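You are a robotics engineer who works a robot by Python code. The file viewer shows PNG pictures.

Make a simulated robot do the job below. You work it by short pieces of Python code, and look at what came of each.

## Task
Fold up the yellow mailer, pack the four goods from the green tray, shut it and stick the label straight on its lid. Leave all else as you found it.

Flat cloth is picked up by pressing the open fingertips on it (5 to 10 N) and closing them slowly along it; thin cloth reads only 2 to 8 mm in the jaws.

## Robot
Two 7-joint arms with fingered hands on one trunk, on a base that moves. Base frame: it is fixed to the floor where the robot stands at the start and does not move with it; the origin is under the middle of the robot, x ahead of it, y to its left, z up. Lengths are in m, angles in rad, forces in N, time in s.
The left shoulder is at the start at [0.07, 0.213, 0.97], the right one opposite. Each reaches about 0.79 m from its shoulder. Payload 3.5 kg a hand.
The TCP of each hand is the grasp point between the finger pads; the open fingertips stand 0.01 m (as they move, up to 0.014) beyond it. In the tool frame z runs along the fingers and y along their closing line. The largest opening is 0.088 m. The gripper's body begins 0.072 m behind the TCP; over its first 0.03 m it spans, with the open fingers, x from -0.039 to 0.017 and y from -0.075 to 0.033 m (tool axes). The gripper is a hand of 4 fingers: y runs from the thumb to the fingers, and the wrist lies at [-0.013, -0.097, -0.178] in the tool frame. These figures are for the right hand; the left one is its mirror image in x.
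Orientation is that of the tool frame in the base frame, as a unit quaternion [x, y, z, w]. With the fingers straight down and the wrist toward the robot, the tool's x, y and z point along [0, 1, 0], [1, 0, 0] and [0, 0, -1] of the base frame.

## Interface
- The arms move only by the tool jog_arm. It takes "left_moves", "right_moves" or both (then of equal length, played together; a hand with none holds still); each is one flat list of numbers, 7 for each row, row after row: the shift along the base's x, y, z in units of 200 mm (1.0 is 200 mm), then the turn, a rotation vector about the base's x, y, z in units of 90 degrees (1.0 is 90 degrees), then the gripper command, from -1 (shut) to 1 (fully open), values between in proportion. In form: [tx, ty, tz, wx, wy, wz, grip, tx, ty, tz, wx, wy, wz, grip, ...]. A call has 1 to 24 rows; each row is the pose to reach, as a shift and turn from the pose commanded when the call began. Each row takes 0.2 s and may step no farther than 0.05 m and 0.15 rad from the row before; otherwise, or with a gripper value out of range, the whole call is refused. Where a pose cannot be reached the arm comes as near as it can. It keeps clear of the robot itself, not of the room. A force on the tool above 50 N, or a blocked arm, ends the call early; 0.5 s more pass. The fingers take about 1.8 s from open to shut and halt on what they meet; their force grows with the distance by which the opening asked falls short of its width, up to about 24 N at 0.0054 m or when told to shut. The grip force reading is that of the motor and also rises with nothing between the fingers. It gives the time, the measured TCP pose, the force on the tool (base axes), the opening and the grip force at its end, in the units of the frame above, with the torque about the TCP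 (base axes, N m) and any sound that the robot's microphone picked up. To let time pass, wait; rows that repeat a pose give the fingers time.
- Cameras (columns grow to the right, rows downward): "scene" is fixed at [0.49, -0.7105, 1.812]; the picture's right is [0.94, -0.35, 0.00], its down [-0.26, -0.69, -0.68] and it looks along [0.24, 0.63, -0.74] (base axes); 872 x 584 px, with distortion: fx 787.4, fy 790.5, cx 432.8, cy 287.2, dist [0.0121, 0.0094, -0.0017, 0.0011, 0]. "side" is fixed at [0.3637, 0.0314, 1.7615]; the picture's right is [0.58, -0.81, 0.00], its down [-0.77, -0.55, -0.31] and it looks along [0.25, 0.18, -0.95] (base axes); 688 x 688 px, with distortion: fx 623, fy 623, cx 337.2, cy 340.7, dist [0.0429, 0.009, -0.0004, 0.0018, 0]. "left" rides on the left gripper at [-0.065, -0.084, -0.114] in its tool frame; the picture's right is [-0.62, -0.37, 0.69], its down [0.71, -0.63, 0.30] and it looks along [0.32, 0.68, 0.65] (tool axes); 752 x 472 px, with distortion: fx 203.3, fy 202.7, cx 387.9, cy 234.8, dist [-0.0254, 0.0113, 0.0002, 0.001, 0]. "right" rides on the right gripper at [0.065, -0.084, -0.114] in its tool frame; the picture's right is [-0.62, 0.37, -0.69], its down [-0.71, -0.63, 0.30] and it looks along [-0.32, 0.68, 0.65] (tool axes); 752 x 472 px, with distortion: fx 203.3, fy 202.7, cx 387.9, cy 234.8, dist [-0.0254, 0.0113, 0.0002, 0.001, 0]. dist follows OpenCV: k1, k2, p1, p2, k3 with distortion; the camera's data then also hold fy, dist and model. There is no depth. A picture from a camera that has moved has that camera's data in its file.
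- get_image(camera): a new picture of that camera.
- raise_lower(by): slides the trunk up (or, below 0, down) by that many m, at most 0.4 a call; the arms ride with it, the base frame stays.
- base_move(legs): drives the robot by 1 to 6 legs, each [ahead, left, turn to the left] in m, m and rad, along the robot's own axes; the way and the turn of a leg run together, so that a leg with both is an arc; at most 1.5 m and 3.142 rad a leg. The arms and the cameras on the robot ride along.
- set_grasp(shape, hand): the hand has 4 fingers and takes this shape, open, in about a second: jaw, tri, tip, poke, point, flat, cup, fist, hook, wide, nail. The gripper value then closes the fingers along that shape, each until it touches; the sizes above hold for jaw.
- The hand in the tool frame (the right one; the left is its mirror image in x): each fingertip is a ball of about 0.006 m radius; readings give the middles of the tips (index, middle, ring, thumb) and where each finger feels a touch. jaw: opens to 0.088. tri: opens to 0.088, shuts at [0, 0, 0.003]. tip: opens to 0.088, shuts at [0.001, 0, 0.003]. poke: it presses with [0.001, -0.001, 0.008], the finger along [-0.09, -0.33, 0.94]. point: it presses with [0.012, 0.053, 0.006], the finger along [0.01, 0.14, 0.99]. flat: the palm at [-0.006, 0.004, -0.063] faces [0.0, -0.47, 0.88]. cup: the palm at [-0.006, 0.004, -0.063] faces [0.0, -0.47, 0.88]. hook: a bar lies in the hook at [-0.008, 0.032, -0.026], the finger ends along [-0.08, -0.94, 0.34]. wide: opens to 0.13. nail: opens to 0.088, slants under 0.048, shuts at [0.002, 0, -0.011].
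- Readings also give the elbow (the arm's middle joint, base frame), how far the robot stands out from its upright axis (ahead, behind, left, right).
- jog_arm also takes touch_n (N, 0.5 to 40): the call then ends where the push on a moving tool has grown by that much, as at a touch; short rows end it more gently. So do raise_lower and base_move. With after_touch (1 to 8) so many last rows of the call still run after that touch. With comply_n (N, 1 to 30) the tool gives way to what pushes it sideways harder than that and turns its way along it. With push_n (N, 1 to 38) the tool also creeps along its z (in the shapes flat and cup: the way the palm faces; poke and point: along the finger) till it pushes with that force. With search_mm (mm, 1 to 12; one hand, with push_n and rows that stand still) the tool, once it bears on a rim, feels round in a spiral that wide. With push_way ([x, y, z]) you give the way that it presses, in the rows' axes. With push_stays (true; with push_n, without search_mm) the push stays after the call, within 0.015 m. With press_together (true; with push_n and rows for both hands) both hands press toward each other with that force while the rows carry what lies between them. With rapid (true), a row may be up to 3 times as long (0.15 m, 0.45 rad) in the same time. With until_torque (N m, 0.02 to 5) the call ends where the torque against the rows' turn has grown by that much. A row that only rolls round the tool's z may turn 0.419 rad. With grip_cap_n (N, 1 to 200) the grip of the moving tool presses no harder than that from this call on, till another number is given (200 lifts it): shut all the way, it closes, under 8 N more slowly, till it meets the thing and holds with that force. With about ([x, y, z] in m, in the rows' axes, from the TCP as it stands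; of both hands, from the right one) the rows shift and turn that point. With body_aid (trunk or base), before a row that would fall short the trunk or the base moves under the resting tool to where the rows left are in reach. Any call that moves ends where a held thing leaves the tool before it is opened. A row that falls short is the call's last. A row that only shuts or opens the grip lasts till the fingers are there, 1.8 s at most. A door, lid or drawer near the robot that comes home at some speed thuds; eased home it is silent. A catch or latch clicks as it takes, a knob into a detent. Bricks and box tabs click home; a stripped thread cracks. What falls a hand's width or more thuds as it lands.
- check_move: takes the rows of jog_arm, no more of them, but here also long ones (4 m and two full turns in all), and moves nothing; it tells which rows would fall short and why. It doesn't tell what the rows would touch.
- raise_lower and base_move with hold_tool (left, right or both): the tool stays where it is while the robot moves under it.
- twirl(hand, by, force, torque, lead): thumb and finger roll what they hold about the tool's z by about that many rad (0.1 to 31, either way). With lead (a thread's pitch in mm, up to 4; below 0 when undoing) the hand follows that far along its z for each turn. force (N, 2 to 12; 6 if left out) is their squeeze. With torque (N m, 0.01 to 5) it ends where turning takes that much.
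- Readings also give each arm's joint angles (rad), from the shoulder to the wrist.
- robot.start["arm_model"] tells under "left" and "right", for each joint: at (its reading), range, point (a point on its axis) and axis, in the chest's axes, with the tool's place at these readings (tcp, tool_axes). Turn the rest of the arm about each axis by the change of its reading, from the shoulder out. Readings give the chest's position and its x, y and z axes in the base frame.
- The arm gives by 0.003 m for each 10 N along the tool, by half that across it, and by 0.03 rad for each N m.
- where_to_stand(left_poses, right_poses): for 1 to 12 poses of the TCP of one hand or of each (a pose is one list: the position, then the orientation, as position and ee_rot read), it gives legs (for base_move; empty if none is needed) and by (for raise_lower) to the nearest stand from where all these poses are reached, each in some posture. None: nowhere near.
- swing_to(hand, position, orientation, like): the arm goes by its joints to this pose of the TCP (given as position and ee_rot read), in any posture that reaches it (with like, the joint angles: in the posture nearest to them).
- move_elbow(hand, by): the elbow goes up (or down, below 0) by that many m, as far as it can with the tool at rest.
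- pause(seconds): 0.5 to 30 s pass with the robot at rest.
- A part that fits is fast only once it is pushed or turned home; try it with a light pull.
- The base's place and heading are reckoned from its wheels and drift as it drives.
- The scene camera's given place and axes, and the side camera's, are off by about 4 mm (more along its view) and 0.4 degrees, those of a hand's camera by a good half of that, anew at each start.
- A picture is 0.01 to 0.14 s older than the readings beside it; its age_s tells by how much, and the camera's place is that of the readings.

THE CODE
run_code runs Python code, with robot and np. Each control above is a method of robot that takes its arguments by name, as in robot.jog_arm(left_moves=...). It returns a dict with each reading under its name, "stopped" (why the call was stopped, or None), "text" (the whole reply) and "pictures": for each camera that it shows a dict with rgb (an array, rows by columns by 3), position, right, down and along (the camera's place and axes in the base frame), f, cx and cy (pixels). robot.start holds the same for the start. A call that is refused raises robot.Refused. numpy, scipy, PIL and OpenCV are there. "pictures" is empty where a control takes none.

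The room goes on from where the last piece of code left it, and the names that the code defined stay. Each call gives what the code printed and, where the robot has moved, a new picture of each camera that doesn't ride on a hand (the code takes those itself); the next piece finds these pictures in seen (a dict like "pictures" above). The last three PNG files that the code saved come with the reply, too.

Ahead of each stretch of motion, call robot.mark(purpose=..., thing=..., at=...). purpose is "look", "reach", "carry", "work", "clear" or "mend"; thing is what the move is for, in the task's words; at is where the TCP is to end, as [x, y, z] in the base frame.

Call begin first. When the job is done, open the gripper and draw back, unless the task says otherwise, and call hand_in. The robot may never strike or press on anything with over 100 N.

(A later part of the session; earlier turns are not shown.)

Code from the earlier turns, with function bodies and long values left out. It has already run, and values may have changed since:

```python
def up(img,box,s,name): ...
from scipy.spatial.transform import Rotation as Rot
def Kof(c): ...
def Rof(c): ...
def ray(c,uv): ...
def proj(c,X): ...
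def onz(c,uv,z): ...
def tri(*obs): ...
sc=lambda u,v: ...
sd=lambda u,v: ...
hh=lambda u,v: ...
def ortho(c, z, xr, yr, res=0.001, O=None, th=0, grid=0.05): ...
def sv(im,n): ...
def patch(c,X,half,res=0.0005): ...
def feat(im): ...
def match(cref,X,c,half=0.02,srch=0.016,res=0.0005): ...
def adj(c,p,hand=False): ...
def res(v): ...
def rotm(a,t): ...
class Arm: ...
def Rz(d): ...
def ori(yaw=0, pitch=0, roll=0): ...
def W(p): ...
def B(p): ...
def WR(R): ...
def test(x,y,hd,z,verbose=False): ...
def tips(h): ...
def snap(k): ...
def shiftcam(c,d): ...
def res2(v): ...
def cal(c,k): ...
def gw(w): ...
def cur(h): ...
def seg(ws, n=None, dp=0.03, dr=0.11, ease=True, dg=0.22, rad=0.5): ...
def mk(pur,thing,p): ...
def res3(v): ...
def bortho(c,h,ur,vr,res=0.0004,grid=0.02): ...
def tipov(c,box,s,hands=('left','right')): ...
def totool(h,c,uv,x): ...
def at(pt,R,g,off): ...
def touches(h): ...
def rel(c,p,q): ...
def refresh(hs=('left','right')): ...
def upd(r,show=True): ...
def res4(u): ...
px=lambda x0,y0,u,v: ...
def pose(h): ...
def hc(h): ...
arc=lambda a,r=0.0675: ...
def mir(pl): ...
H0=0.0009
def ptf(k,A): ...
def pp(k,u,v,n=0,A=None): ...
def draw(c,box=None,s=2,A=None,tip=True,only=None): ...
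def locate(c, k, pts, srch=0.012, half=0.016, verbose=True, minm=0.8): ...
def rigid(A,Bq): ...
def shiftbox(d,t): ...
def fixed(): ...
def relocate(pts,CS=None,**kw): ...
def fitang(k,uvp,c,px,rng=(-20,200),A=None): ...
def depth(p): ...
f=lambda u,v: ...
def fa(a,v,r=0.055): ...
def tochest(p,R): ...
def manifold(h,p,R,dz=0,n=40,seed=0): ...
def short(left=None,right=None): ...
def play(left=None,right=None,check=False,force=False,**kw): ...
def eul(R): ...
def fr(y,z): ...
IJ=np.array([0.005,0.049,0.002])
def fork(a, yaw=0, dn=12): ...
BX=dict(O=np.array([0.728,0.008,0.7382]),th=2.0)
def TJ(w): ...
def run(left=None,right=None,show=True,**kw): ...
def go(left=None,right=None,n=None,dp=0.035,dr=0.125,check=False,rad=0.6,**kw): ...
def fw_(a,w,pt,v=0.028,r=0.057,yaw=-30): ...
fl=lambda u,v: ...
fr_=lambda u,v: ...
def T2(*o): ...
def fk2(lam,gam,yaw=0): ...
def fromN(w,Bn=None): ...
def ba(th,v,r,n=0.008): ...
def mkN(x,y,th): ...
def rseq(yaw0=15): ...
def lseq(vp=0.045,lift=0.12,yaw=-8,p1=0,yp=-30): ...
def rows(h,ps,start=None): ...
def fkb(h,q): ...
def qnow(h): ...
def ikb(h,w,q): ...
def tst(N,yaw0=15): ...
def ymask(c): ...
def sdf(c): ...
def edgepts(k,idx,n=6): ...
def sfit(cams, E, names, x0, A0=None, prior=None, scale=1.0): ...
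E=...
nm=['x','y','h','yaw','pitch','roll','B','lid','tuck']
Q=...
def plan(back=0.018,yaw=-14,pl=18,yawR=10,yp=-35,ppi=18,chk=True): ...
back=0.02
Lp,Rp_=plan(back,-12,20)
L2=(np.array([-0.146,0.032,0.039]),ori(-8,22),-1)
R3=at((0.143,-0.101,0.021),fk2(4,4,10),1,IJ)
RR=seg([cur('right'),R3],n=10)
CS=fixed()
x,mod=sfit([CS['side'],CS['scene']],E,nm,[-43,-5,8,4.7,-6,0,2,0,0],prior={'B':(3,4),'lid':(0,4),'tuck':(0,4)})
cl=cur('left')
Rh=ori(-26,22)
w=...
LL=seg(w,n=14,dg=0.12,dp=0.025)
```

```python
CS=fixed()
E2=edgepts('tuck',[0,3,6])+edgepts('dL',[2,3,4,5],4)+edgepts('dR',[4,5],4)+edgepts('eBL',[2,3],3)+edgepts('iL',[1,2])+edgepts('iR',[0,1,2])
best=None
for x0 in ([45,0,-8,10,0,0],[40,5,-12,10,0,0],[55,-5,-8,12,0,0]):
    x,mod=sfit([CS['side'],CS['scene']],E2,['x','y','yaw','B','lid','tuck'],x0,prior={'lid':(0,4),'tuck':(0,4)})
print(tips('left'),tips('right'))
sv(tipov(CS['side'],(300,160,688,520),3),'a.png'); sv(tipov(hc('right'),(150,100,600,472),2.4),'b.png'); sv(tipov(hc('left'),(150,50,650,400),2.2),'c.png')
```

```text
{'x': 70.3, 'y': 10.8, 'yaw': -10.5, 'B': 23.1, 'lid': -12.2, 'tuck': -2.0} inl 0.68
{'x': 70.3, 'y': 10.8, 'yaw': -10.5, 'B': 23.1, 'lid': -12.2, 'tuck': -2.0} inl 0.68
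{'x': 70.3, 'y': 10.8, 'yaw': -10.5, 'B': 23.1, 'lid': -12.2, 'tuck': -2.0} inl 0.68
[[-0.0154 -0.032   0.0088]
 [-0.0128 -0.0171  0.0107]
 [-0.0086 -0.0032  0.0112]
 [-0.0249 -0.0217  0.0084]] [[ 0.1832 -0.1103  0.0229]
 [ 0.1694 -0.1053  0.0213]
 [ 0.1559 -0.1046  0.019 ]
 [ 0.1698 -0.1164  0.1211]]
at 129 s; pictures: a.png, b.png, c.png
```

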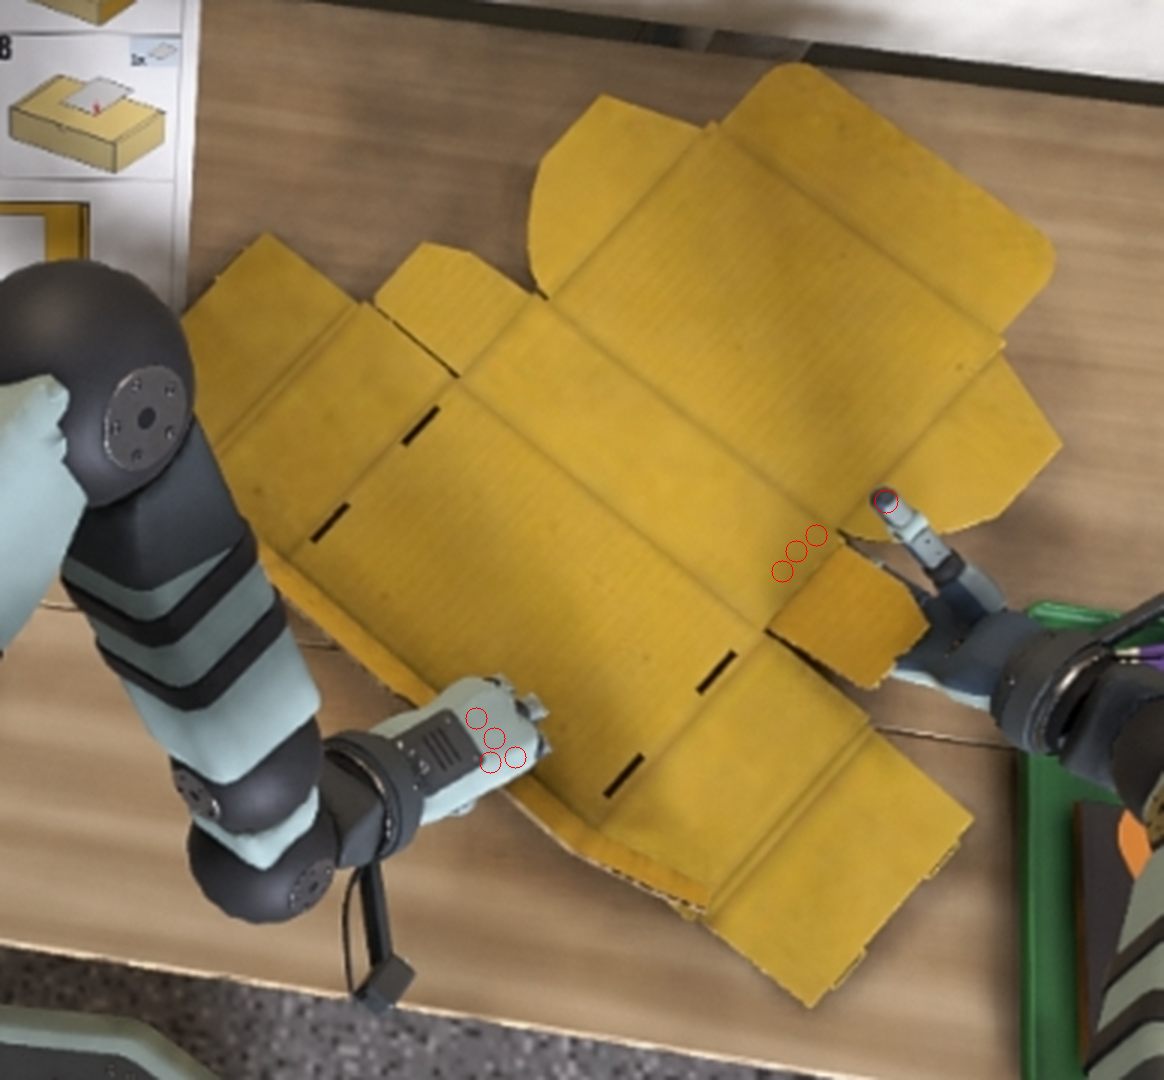

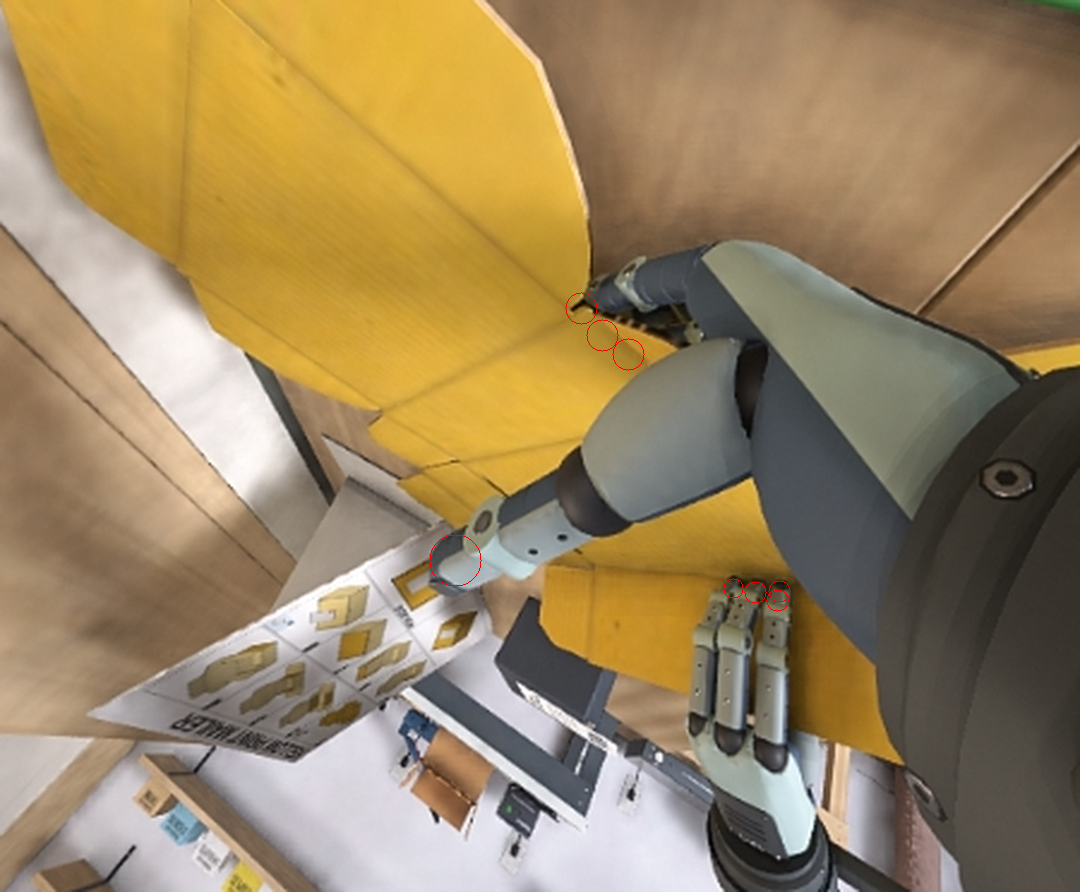

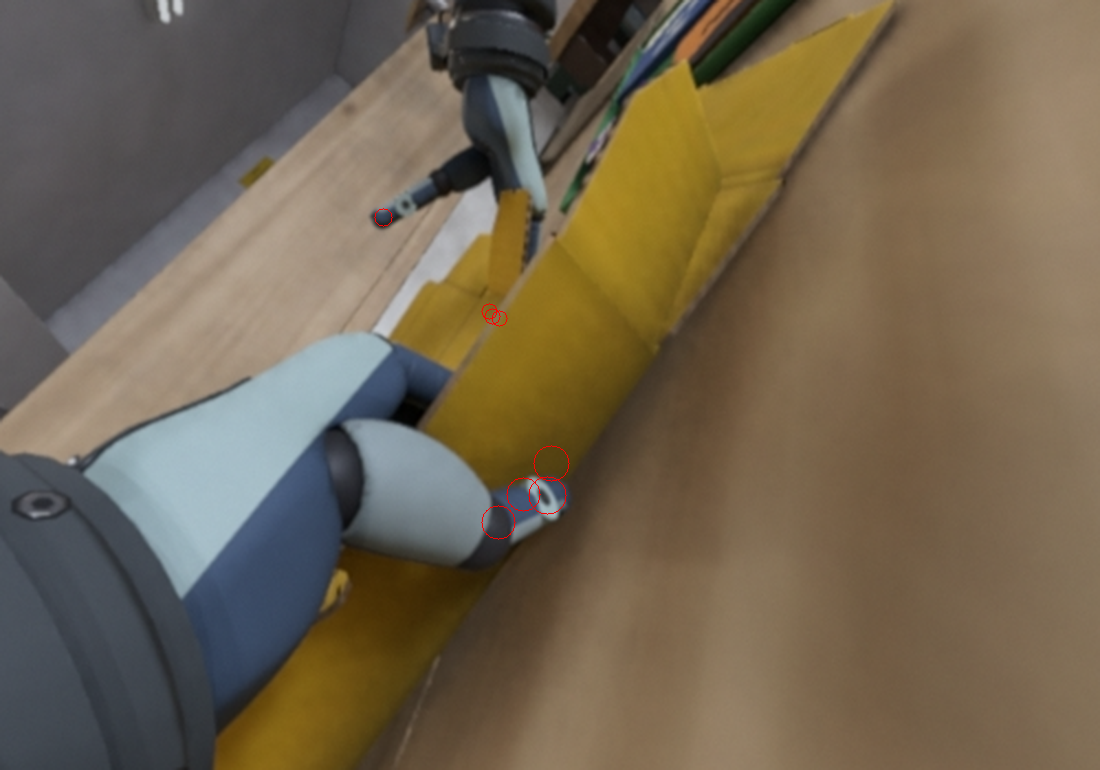

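```python
x,mod=sfit([CS['side'],CS['scene']],E2,['x','y','yaw','h','pitch','B','lid','tuck','oL','oR'],[70,10,-10,5,-4,12,-3,0,0,0],prior={'lid':(0,4),'tuck':(0,4),'oL':(0,3),'oR':(0,3)})
print(mod(x,[('base',-.074,0),('base',.074,0),('lid',.1425,-.102),('iL',-.0685,.254),('iL',.0685,.254)]))
# card shift: corners now against the start
z=BX['O'][2]
for nm_,a,b,zz in(('bottom right',(361,272),(363,265),z),('bottom left',(123,263),(126,262),z),('top right',(371,104),(369,96),1.0),('top left',(84,90),(88,92),1.0)):
    print(nm_,onz(CS['side'],np.array(b,float),zz)-onz(CS['side'],np.array(a,float),zz))
```

```text
{'x': 67.5, 'y': 10.8, 'yaw': -10.3, 'h': 7.0, 'pitch': -0.7, 'B': 14.5, 'lid': -4.1, 'tuck': -2.4, 'oL': 2.2, 'oR': -1.3} inl 0.72
[[-0.0053  0.024   0.007 ]
 [ 0.1403 -0.0024  0.0088]
 [ 0.1872 -0.1145  0.0268]
 [ 0.0452  0.2729  0.0124]
 [ 0.18    0.2485  0.0141]]
bottom right [0.0134 0.005  0.    ]
bottom left [ 0.0046 -0.003   0.    ]
top right [0.0097 0.0104 0.    ]
top left [ 0.0009 -0.0069  0.    ]
at 129 s; pictures: none, as the robot has not moved
```

```python
shiftbox([0.0675,0.0108],-10.3)
N=mkN(0.698,0.001,-5.5)
cl=cur('left'); print(cl[0],eul(cl[1]))
La=(cl[0]+[-0.004,0,0.014],cl[1],-1)
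Lb=fromN((cl[0]+[0,0,0.014],ori(-12,16),-1),N)
Ra=fromN(at((0.182,-0.100,0.040),fk2(10,22,6),1,IJ),N)
print(tips('right')[0],Ra[0]+Ra[1]@IJ)
LL=[cl]+seg([cl,La,Lb],n=12,dp=0.02); RR=seg([cur('right'),Ra],n=6)
Lc=fromN((np.array([-0.074,-0.045,0.022]),ori(-5,-5),1),N)
print(short(left=LL+[Lc],right=RR))
mk('mend','mailer blank',Lb[0])
r=play(left=LL,right=RR)
CS=fixed()
x,mod=sfit([CS['side'],CS['scene']],E2,['x','y','yaw','h','pitch','B','lid','tuck'],[*(B(N['O'])[:2]*1000),N['th']-BX['th'],18,-7,3,0,0],prior={'lid':(0,4),'tuck':(0,4)})
print(mod(x,[('base',-.074,0),('base',.074,0),('lid',.1425,-.102),('lid',.18,-.102)]),tips('right'),tips('left'))
sv(tipov(CS['side'],(300,160,688,520),3),'a.png'); sv(tipov(hc('right'),(150,100,600,472),2.4),'b.png')
```

```text
box now {'O': array([0.753 , 0.0171, 0.7382]), 'th': np.float64(-7.387135828598567)}
[-0.0813 -0.0495  0.0097] [-15.7  22.5   0.1]
[ 0.1355 -0.0985  0.0229] [ 0.1328 -0.117   0.04  ]
None
t 132.8 stopped: None
  l box [-0.1319 -0.0776  0.0154] F [-0.3  0.2  0.2] w 0.0019 gf 12.3 q [1.091, 0.295, 1.422, 2.042, 0.873, 1.426, -0.716]
  r box [ 0.1211 -0.1371  0.0808] F [ 0.4  0.3 -0.9] w 0.0867 gf 0.0 q [1.117, 0.353, 1.529, 0.314, 0.223, -1.274, 0.737]
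  | left_touch: [[-0.0085, 0.0045, 0.0064], [0.0076, -0.0001, 0.0029], -, [-0.0003, -0.0014, 0.001]]
  | right_touch: [-, [-0.0096, 0.0459, 0.0051], -, -]
{'x': -53.0, 'y': -26.4, 'yaw': 1.8, 'h': 9.9, 'pitch': 0.9, 'B': 12.5, 'lid': 3.4, 'tuck': -3.5} inl 0.77
[[-0.127  -0.0288  0.0119]
 [ 0.0209 -0.0241  0.0097]
 [ 0.0912 -0.1239  0.0236]
 [ 0.1274 -0.1227  0.0333]] [[ 0.1354 -0.1172  0.0378]
 [ 0.122  -0.1144  0.0356]
 [ 0.1073 -0.1164  0.0313]
 [ 0.1124 -0.1554  0.1266]] [[-0.1253 -0.0853  0.0144]
 [-0.1265 -0.0691  0.0139]
 [-0.1256 -0.0552  0.0151]
 [-0.137  -0.0774  0.012 ]]
at 133 s; pictures: scene, side, a.png, b.png
```

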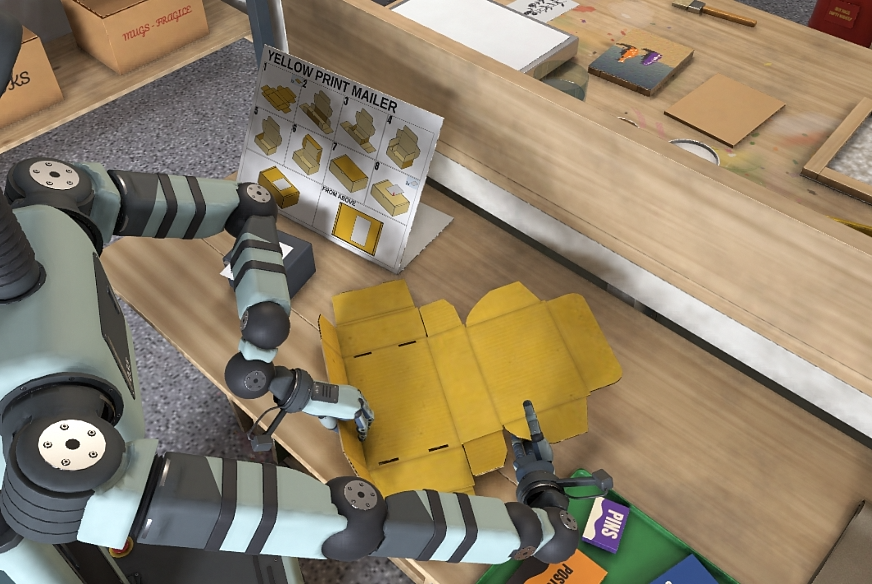

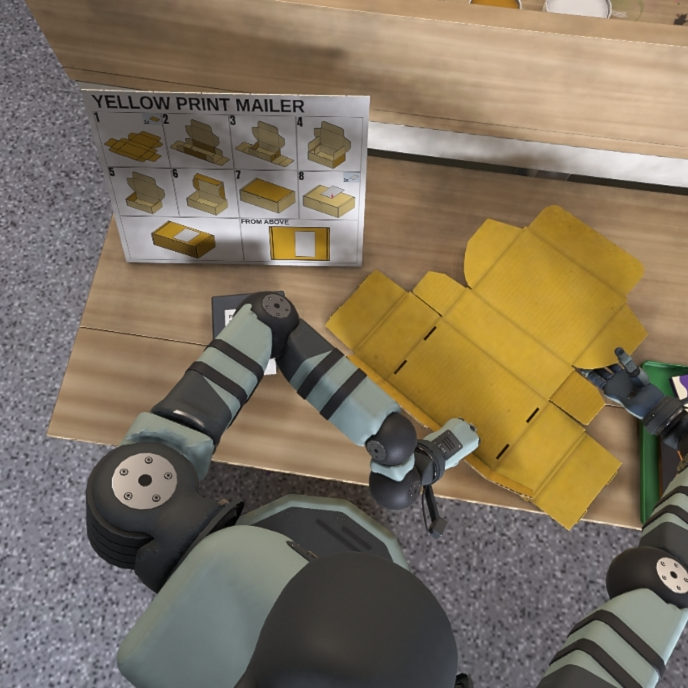

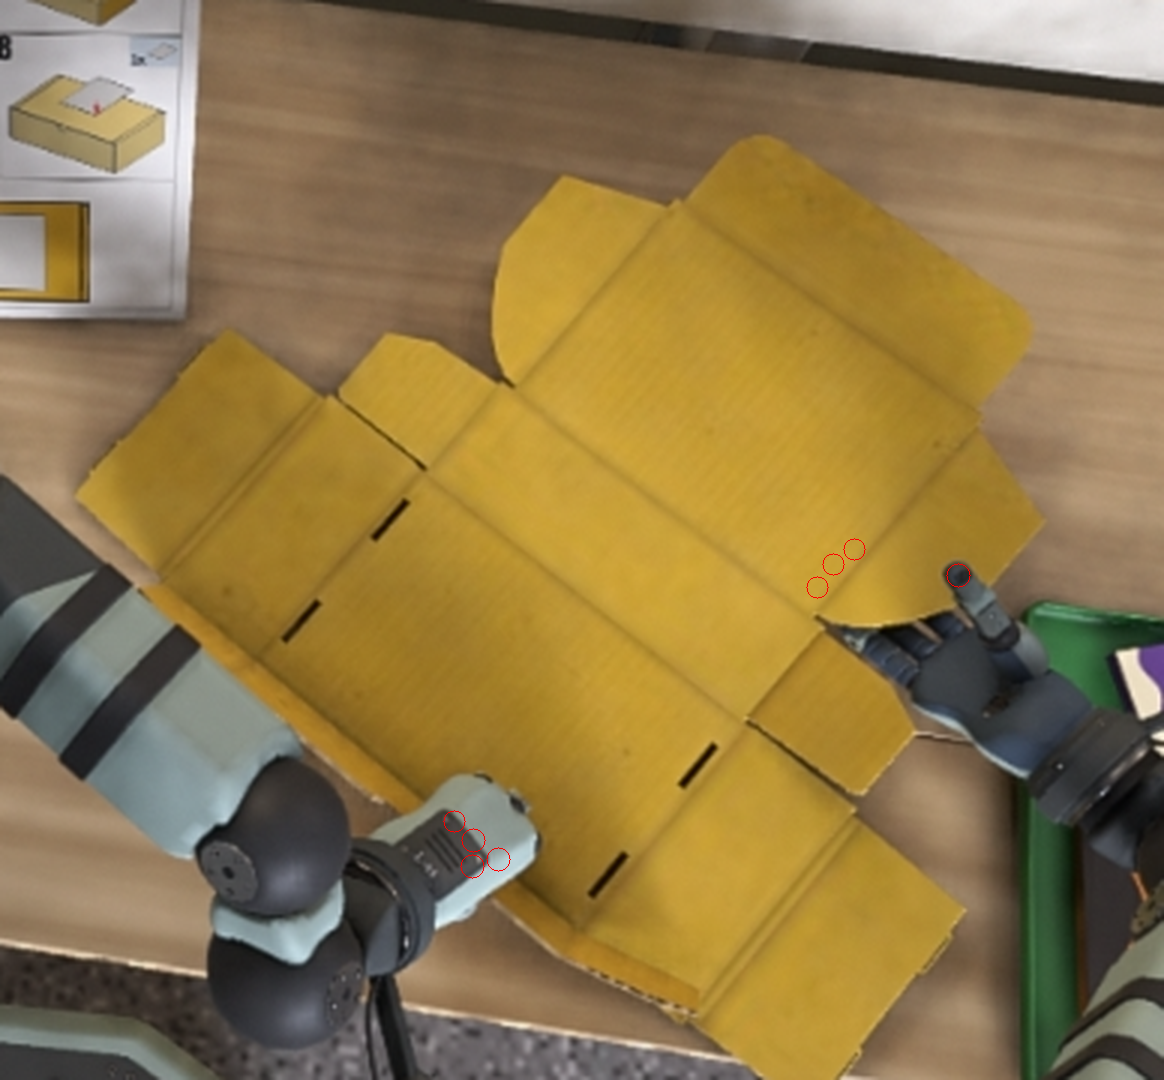

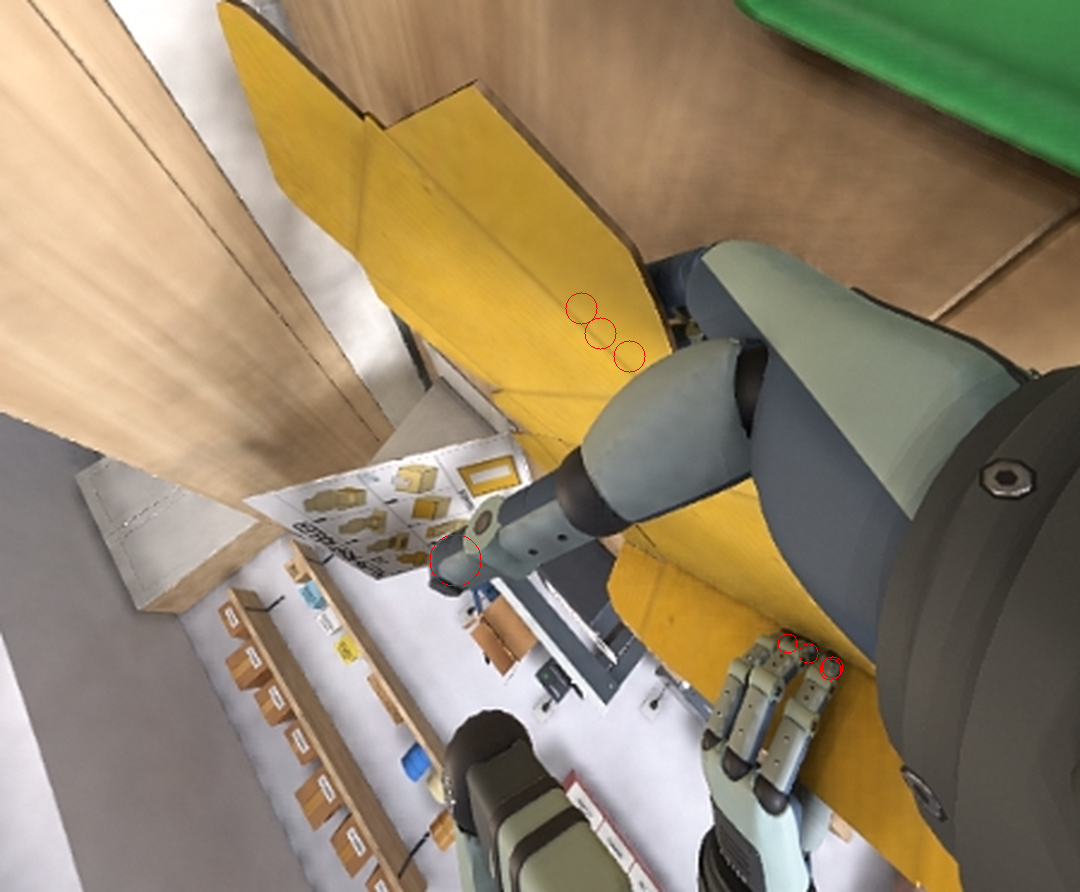

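```python
shiftbox([-0.053,-0.0264],1.8)
cl=cur('left'); print(cl[0],eul(cl[1]))
g=gw(0.048)
a=(cl[0]+[-0.006,0,0.008],cl[1],g)
b=(np.array([-0.098,-0.042,0.055]),ori(-18,14),g)
c_=(np.array([-0.100,-0.038,0.092]),ori(-24,14),g)
LL=[(p,R,g) for p,R,_ in seg([cl,a],n=5)]+seg([a,b,c_],n=6)
mk('reach','base of the mailer',[-0.022,-0.035,0.012])
r=play(left=LL)
print(tips('left'),tips('right'))
CS=fixed()
x,mod=sfit([CS['side'],CS['scene']],E2,['x','y','yaw','h','pitch','B','lid','tuck'],[0,0,0,10,-7,3,0,0],prior={'lid':(0,4),'tuck':(0,4)})
sv(draw(hc('left'),(150,50,650,400),2.2,only=['F']),'c.png')
```

```text
box now {'O': array([ 0.697 , -0.0022,  0.7382]), 'th': np.float64(-5.5871358285985675)}
[-0.0804 -0.0487  0.0154] [-12.1  15.5  -0.2]
t 135.4 stopped: None
  l box [-0.0994 -0.0385  0.0916] F [-0.   0.1 -0.1] w 0.0468 gf 0.1 q [0.201, 0.124, 2.56, 2.307, 1.068, 1.456, -1.88]
  r box [ 0.169  -0.1171  0.0814] F [ 0.4 -0.2 -0.9] w 0.0866 gf 0.1 q [1.11, 0.319, 1.496, 0.248, 0.138, -1.321, 0.81]
[[-0.0736 -0.0552  0.0955]
 [-0.0683 -0.0421  0.0958]
 [-0.0637 -0.0294  0.0976]
 [-0.1262 -0.0271  0.0828]] [[ 0.183  -0.0963  0.0373]
 [ 0.169  -0.0943  0.0351]
 [ 0.1556 -0.0962  0.0319]
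 [ 0.1599 -0.1353  0.1272]]
{'x': -1.9, 'y': 0.1, 'yaw': 0.0, 'h': 9.9, 'pitch': 1.2, 'B': 14.6, 'lid': 1.6, 'tuck': -3.6} inl 0.76
at 136 s; pictures: scene, side, c.png
```

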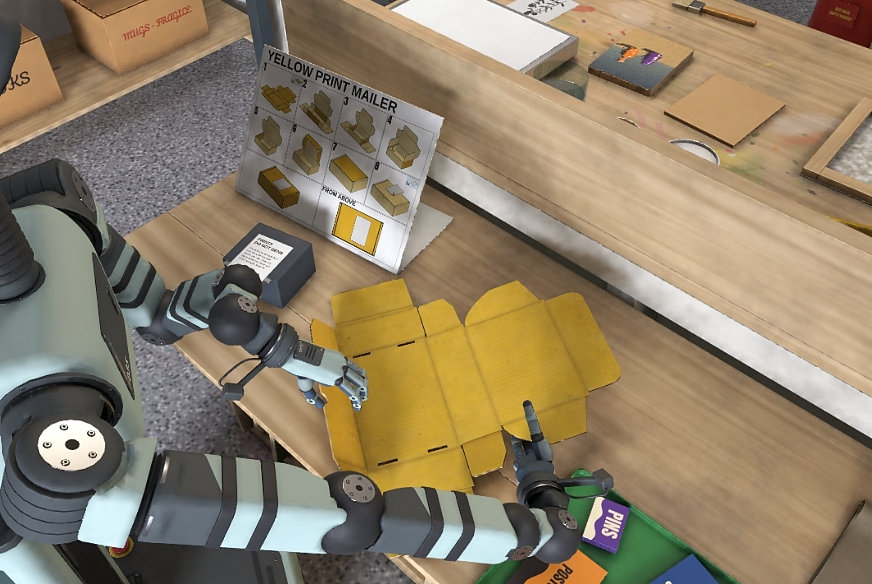

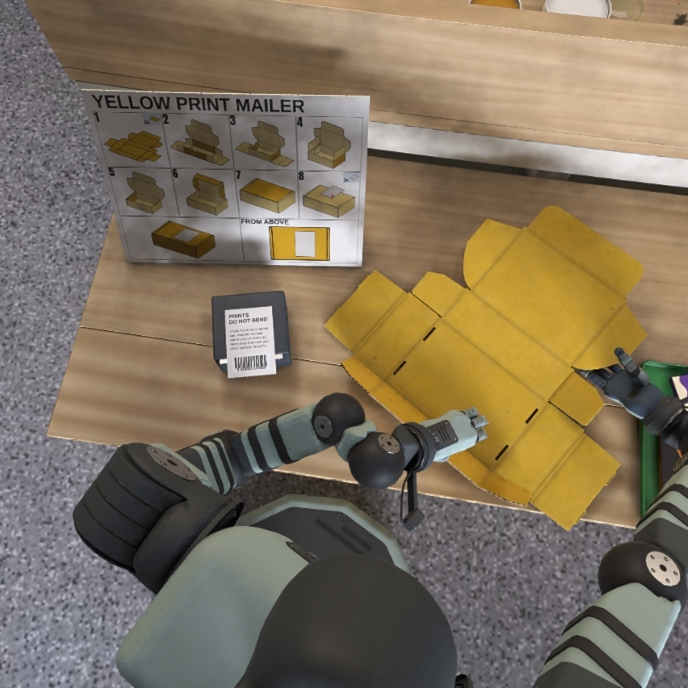

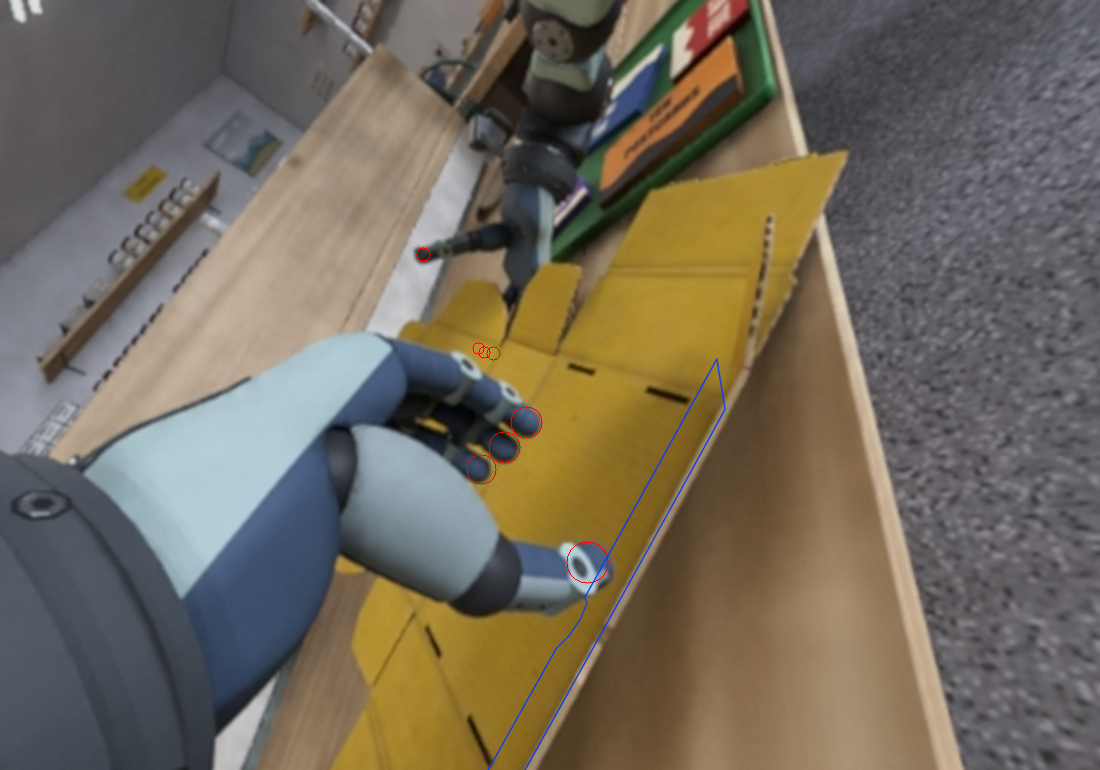

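```python
cl=cur('left')
for yaw,pit in((-26,22),(-20,22),(-32,22),(-26,26)):
    Rh=ori(yaw,pit)
    w=[cl,(np.array([-0.04,-0.04,0.085]),Rh,-0.4),(np.array([-0.02,-0.04,0.05]),Rh,-0.9),(np.array([-0.02,-0.04,0.019]),Rh,-0.93)]
    out=[(np.array([-0.07,0.0,0.06]),ori(yaw-5,pit),-0.93),(np.array([-0.12,0.06,0.085]),ori(yaw-12,pit),-0.93),(np.array([-0.14,0.17,0.10]),ori(yaw-12,pit),-0.93)]
    s=short(left=w[1:]+out); print(yaw,pit,s)
    if s is None: break
if s is None:
    r=play(left=seg(w,n=9))
    r=play(left=[cur('left')]*6,push_n=22,push_way=[0,0,-1],push_stays=True)
    print(tips('left'),tips('right'))
    CS=fixed()
    x,mod=sfit([CS['side'],CS['scene']],E2,['x','y','yaw','B','lid','tuck'],[0,0,0,22,0,0],prior={'lid':(0,4),'tuck':(0,4)})
    sv(draw(hc('left'),(150,50,650,400),2.2,only=['F','base']),'c.png')
```

```text
-26 22 None
t 138.2 stopped: None
  l box [-0.0198 -0.0384  0.0191] F [ 0.1 -0.3  0.7] w 0.0058 gf 8.5 q [1.014, 0.525, 1.339, 1.96, -0.264, 0.96, -1.948]
  r box [ 0.1693 -0.1162  0.0815] F [ 0.3  0.3 -0.4] w 0.0866 gf 0.0 q [1.115, 0.333, 1.506, 0.274, 0.173, -1.307, 0.782]
  | right_touch: [-, [-0.0102, 0.0463, 0.0043], -, -]
t 140.0 stopped: None
  l box [-0.0207 -0.0382  0.0129] F [-3.5  4.7 23.5] w 0.0036 gf 0.0 q [1.011, 0.513, 1.307, 1.929, -0.321, 0.93, -1.963]
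  r box [ 0.1679 -0.1155  0.0822] F [ 1.  -1.  -3.4] w 0.0865 gf 0.0 q [1.114, 0.33, 1.503, 0.267, 0.168, -1.307, 0.784]
  | left_mean force: [-2.99, 3.67, 14.67]
  | left_still pressing with: 22
  | left_touch: [-, -, -, [-0.0019, -0.0048, 0.0092]]
  | right_mean force: [0.16, -0.37, -2.59]
  | right_touch: [-, [-0.0105, 0.0459, 0.0044], [-0.0244, 0.0465, 0.0006], -]
[[-0.0157 -0.0462  0.013 ]
 [-0.0085 -0.034   0.0126]
 [-0.0036 -0.0218  0.0148]
 [-0.0227 -0.036   0.0106]] [[ 0.182  -0.0949  0.038 ]
 [ 0.169  -0.0935  0.0376]
 [ 0.1557 -0.0945  0.0318]
 [ 0.1586 -0.1335  0.128 ]]
{'x': -2.7, 'y': 1.2, 'yaw': -0.1, 'B': 18.1, 'lid': 8.2, 'tuck': -4.1} inl 0.71
at 140 s; pictures: scene, side, c.png
```

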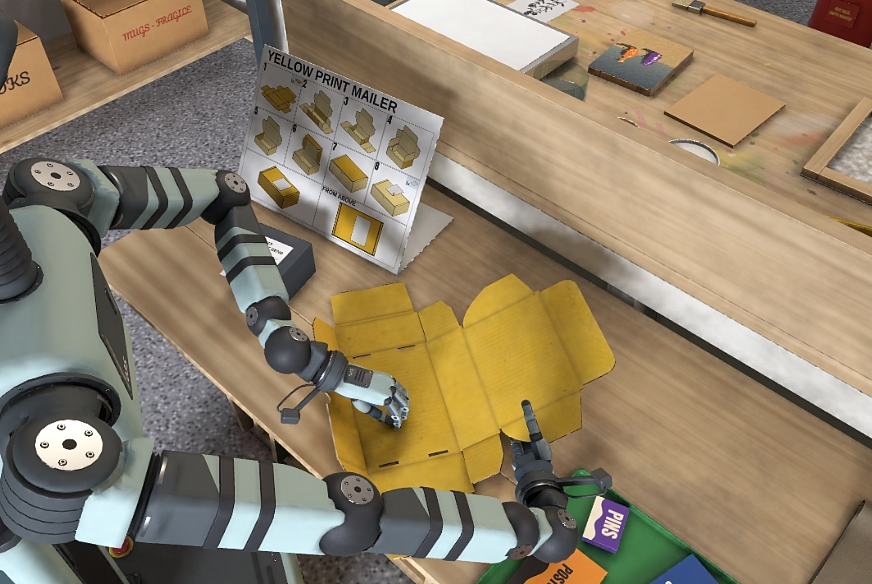

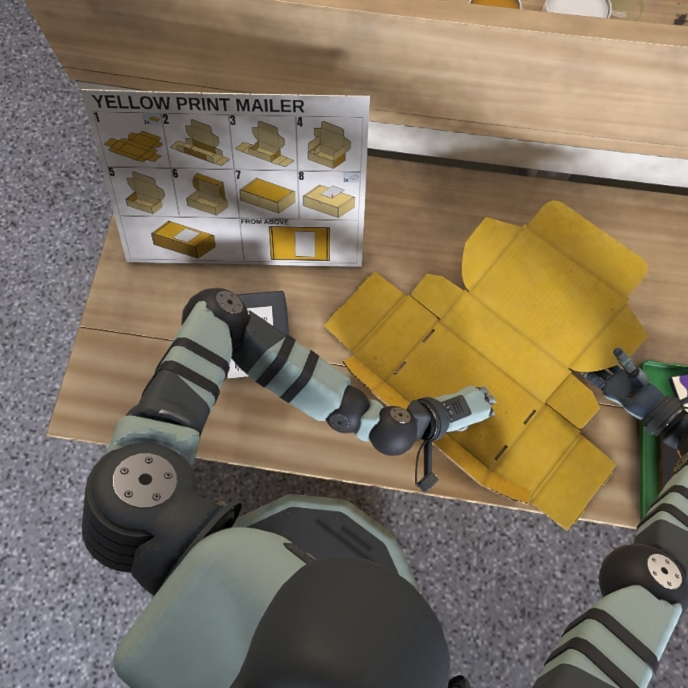

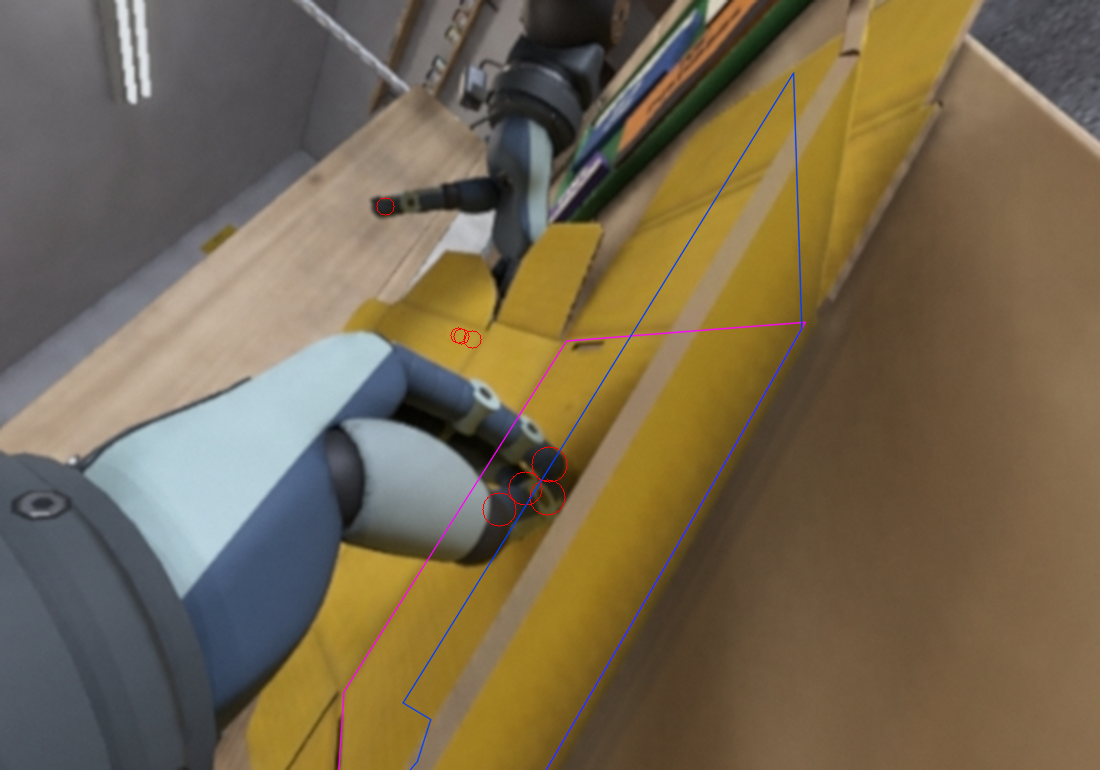

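```python
shiftbox([-0.002,0.0006],0)
print(fitang('F',(-.142,-.11,0),hc('left'),np.array([150+818/2.2,50+108/2.2])))
RJ=np.array([-0.023,0.05,0.0])
def bsw(psi,gam,rho=0.088,v=-0.094,dl=6,yaw=4):
    t=np.radians(psi); return at((0.074+rho*np.cos(t),v,H0+rho*np.sin(t)),fk2(psi+dl,gam,yaw),1,RJ)
GAM=lambda s: np.interp(s,[20,60,90,115,150],[22,28,42,62,90])
cr=cur('right'); print(tips('right')[2],bsw(20,22,dl=-10)[0],cr[0])
ps=[bsw(s,GAM(s),dl=np.interp(s,[20,45],[-10,6])) for s in np.linspace(20,113,19)[1:]]
full=ps[1::2]+[bsw(s,GAM(s),rho=0.085) for s in(125,138,150)]
print(short(right=full))
print(max(Rot.from_matrix(a[1]@b[1].T).magnitude() for a,b in zip([cr]+ps,ps)))
mk('work','back wall of the mailer',ps[-1][0])
r=play(right=ps+[ps[-1]]*2)
print(tips('left'),tips('right'))
CS=fixed()
x,mod=sfit([CS['side'],CS['scene']],edgepts('iL',[1,2])+edgepts('iR',[0,1,2])+edgepts('oL',[0],3),['x','y','yaw'],[0,0,0])
sv(draw(CS['scene'],(250,150,680,560),2.5,A={'B':115,'lid':15}),'a.png');sv(draw(hc('left'),None,1.6,A={'B':115,'lid':15}),'c.png')
```

```text
box now {'O': array([ 0.6951, -0.0014,  0.7382]), 'th': np.float64(-5.5871358285985675)}
(np.float64(57.75), np.float64(19.6))
[ 0.1577 -0.0951  0.0318] [ 0.17   -0.1143  0.0804] [ 0.1699 -0.1161  0.0822]
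None
0.1535409981276934
Traceback (most recent call last):
  File "code84", line 14, in <module>
    r=play(right=ps+[ps[-1]]*2)
  File "code45", line 13, in play
    return _play(left=left,right=right,**kw)
  File "code12", line 36, in play
    r=upd(robot.jog_arm(**a,**kw),show)
          ~~~~~~~~~~~~~^^^^^^^^^^
Refused: row 1 steps farther than a row can; nothing moved
at 140 s; pictures: scene, side
```

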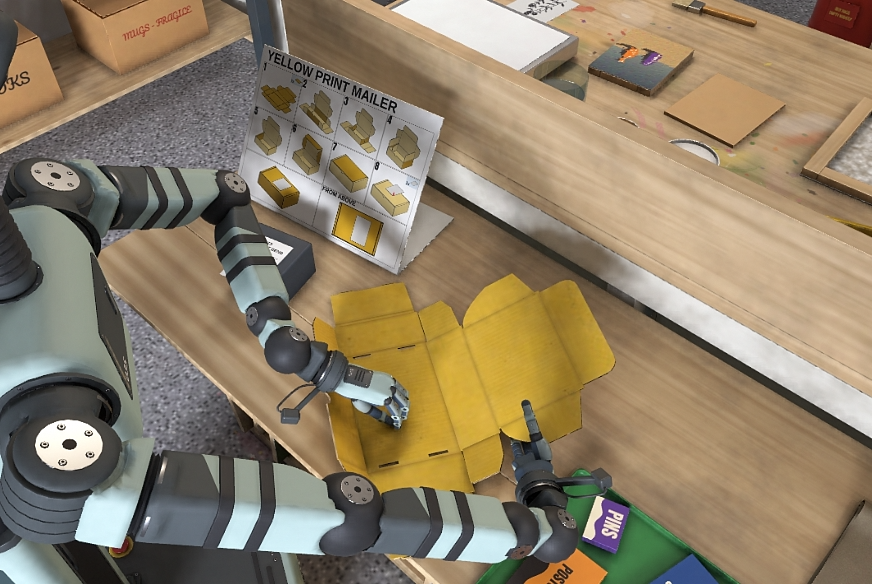

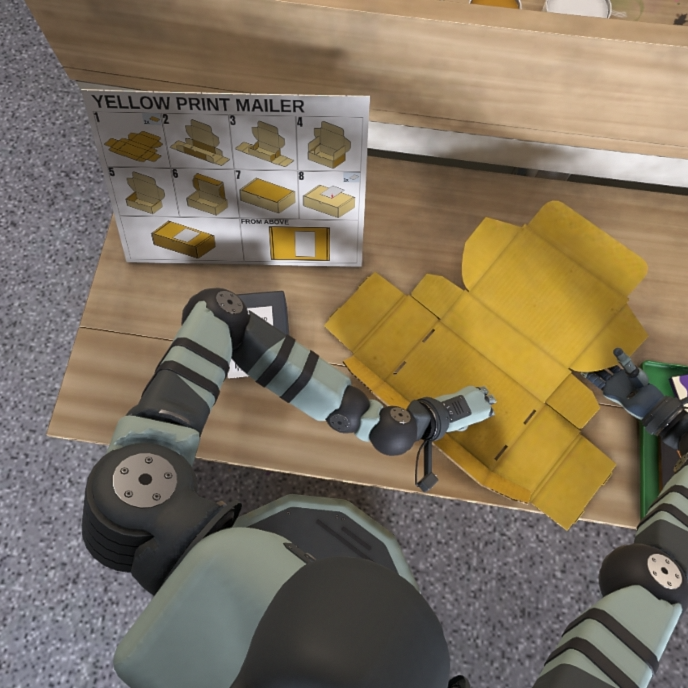

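```python
ps=[bsw(s,GAM(s),dl=np.interp(s,[20,52],[-10,6]),yaw=np.interp(s,[20,50],[6,4])) for s in np.linspace(20,113,22)[1:]]
print(max(Rot.from_matrix(a[1]@b[1].T).magnitude() for a,b in zip([cr]+ps,ps)))
r=play(right=ps+[ps[-1]]*2)
print(tips('left'),tips('right'))
CS=fixed()
x,mod=sfit([CS['side'],CS['scene']],edgepts('iL',[1,2])+edgepts('iR',[0,1,2])+edgepts('oL',[0],3),['x','y','yaw'],[0,0,0])
sv(draw(CS['scene'],(250,150,680,560),2.5,A={'B':115,'lid':15}),'a.png');sv(draw(hc('left'),None,1.6,A={'B':115,'lid':15}),'c.png')
```

```text
0.11875049360186073
t 145.2 stopped: None
  l box [-0.0146 -0.0398  0.0163] F [ 0.2  4.  21.3] w 0.0073 gf 0.0 q [1.016, 0.513, 1.314, 1.929, -0.307, 0.932, -1.953]
  r box [ 0.0095 -0.1384  0.089 ] F [3.9 1.3 3.7] w 0.0856 gf 0.0 q [1.141, 0.541, 1.262, 0.703, -0.529, -1.604, -0.6]
  | left_mean force: [1.46, 3.62, 23.66]
  | left_still pressing with: 22
  | left_touch: [-, -, -, [-0.0039, -0.0078, 0.0093]]
  | right_mean force: [3.96, 2.0, 3.74]
  | right_touch: [[0.0047, 0.0411, 0.0073], [-0.0087, 0.047, 0.008], -, -]
[[-0.0096 -0.0478  0.0164]
 [-0.0024 -0.0356  0.016 ]
 [ 0.0024 -0.0233  0.0182]
 [-0.0187 -0.0383  0.0129]] [[ 0.0222 -0.0998  0.1054]
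 [ 0.0304 -0.0924  0.0938]
 [ 0.0404 -0.0931  0.0838]
 [-0.0113 -0.1816  0.0745]]
{'x': 0.5, 'y': 1.1, 'yaw': 0.3} inl 0.47
at 145 s; pictures: scene, side, a.png, c.png
```

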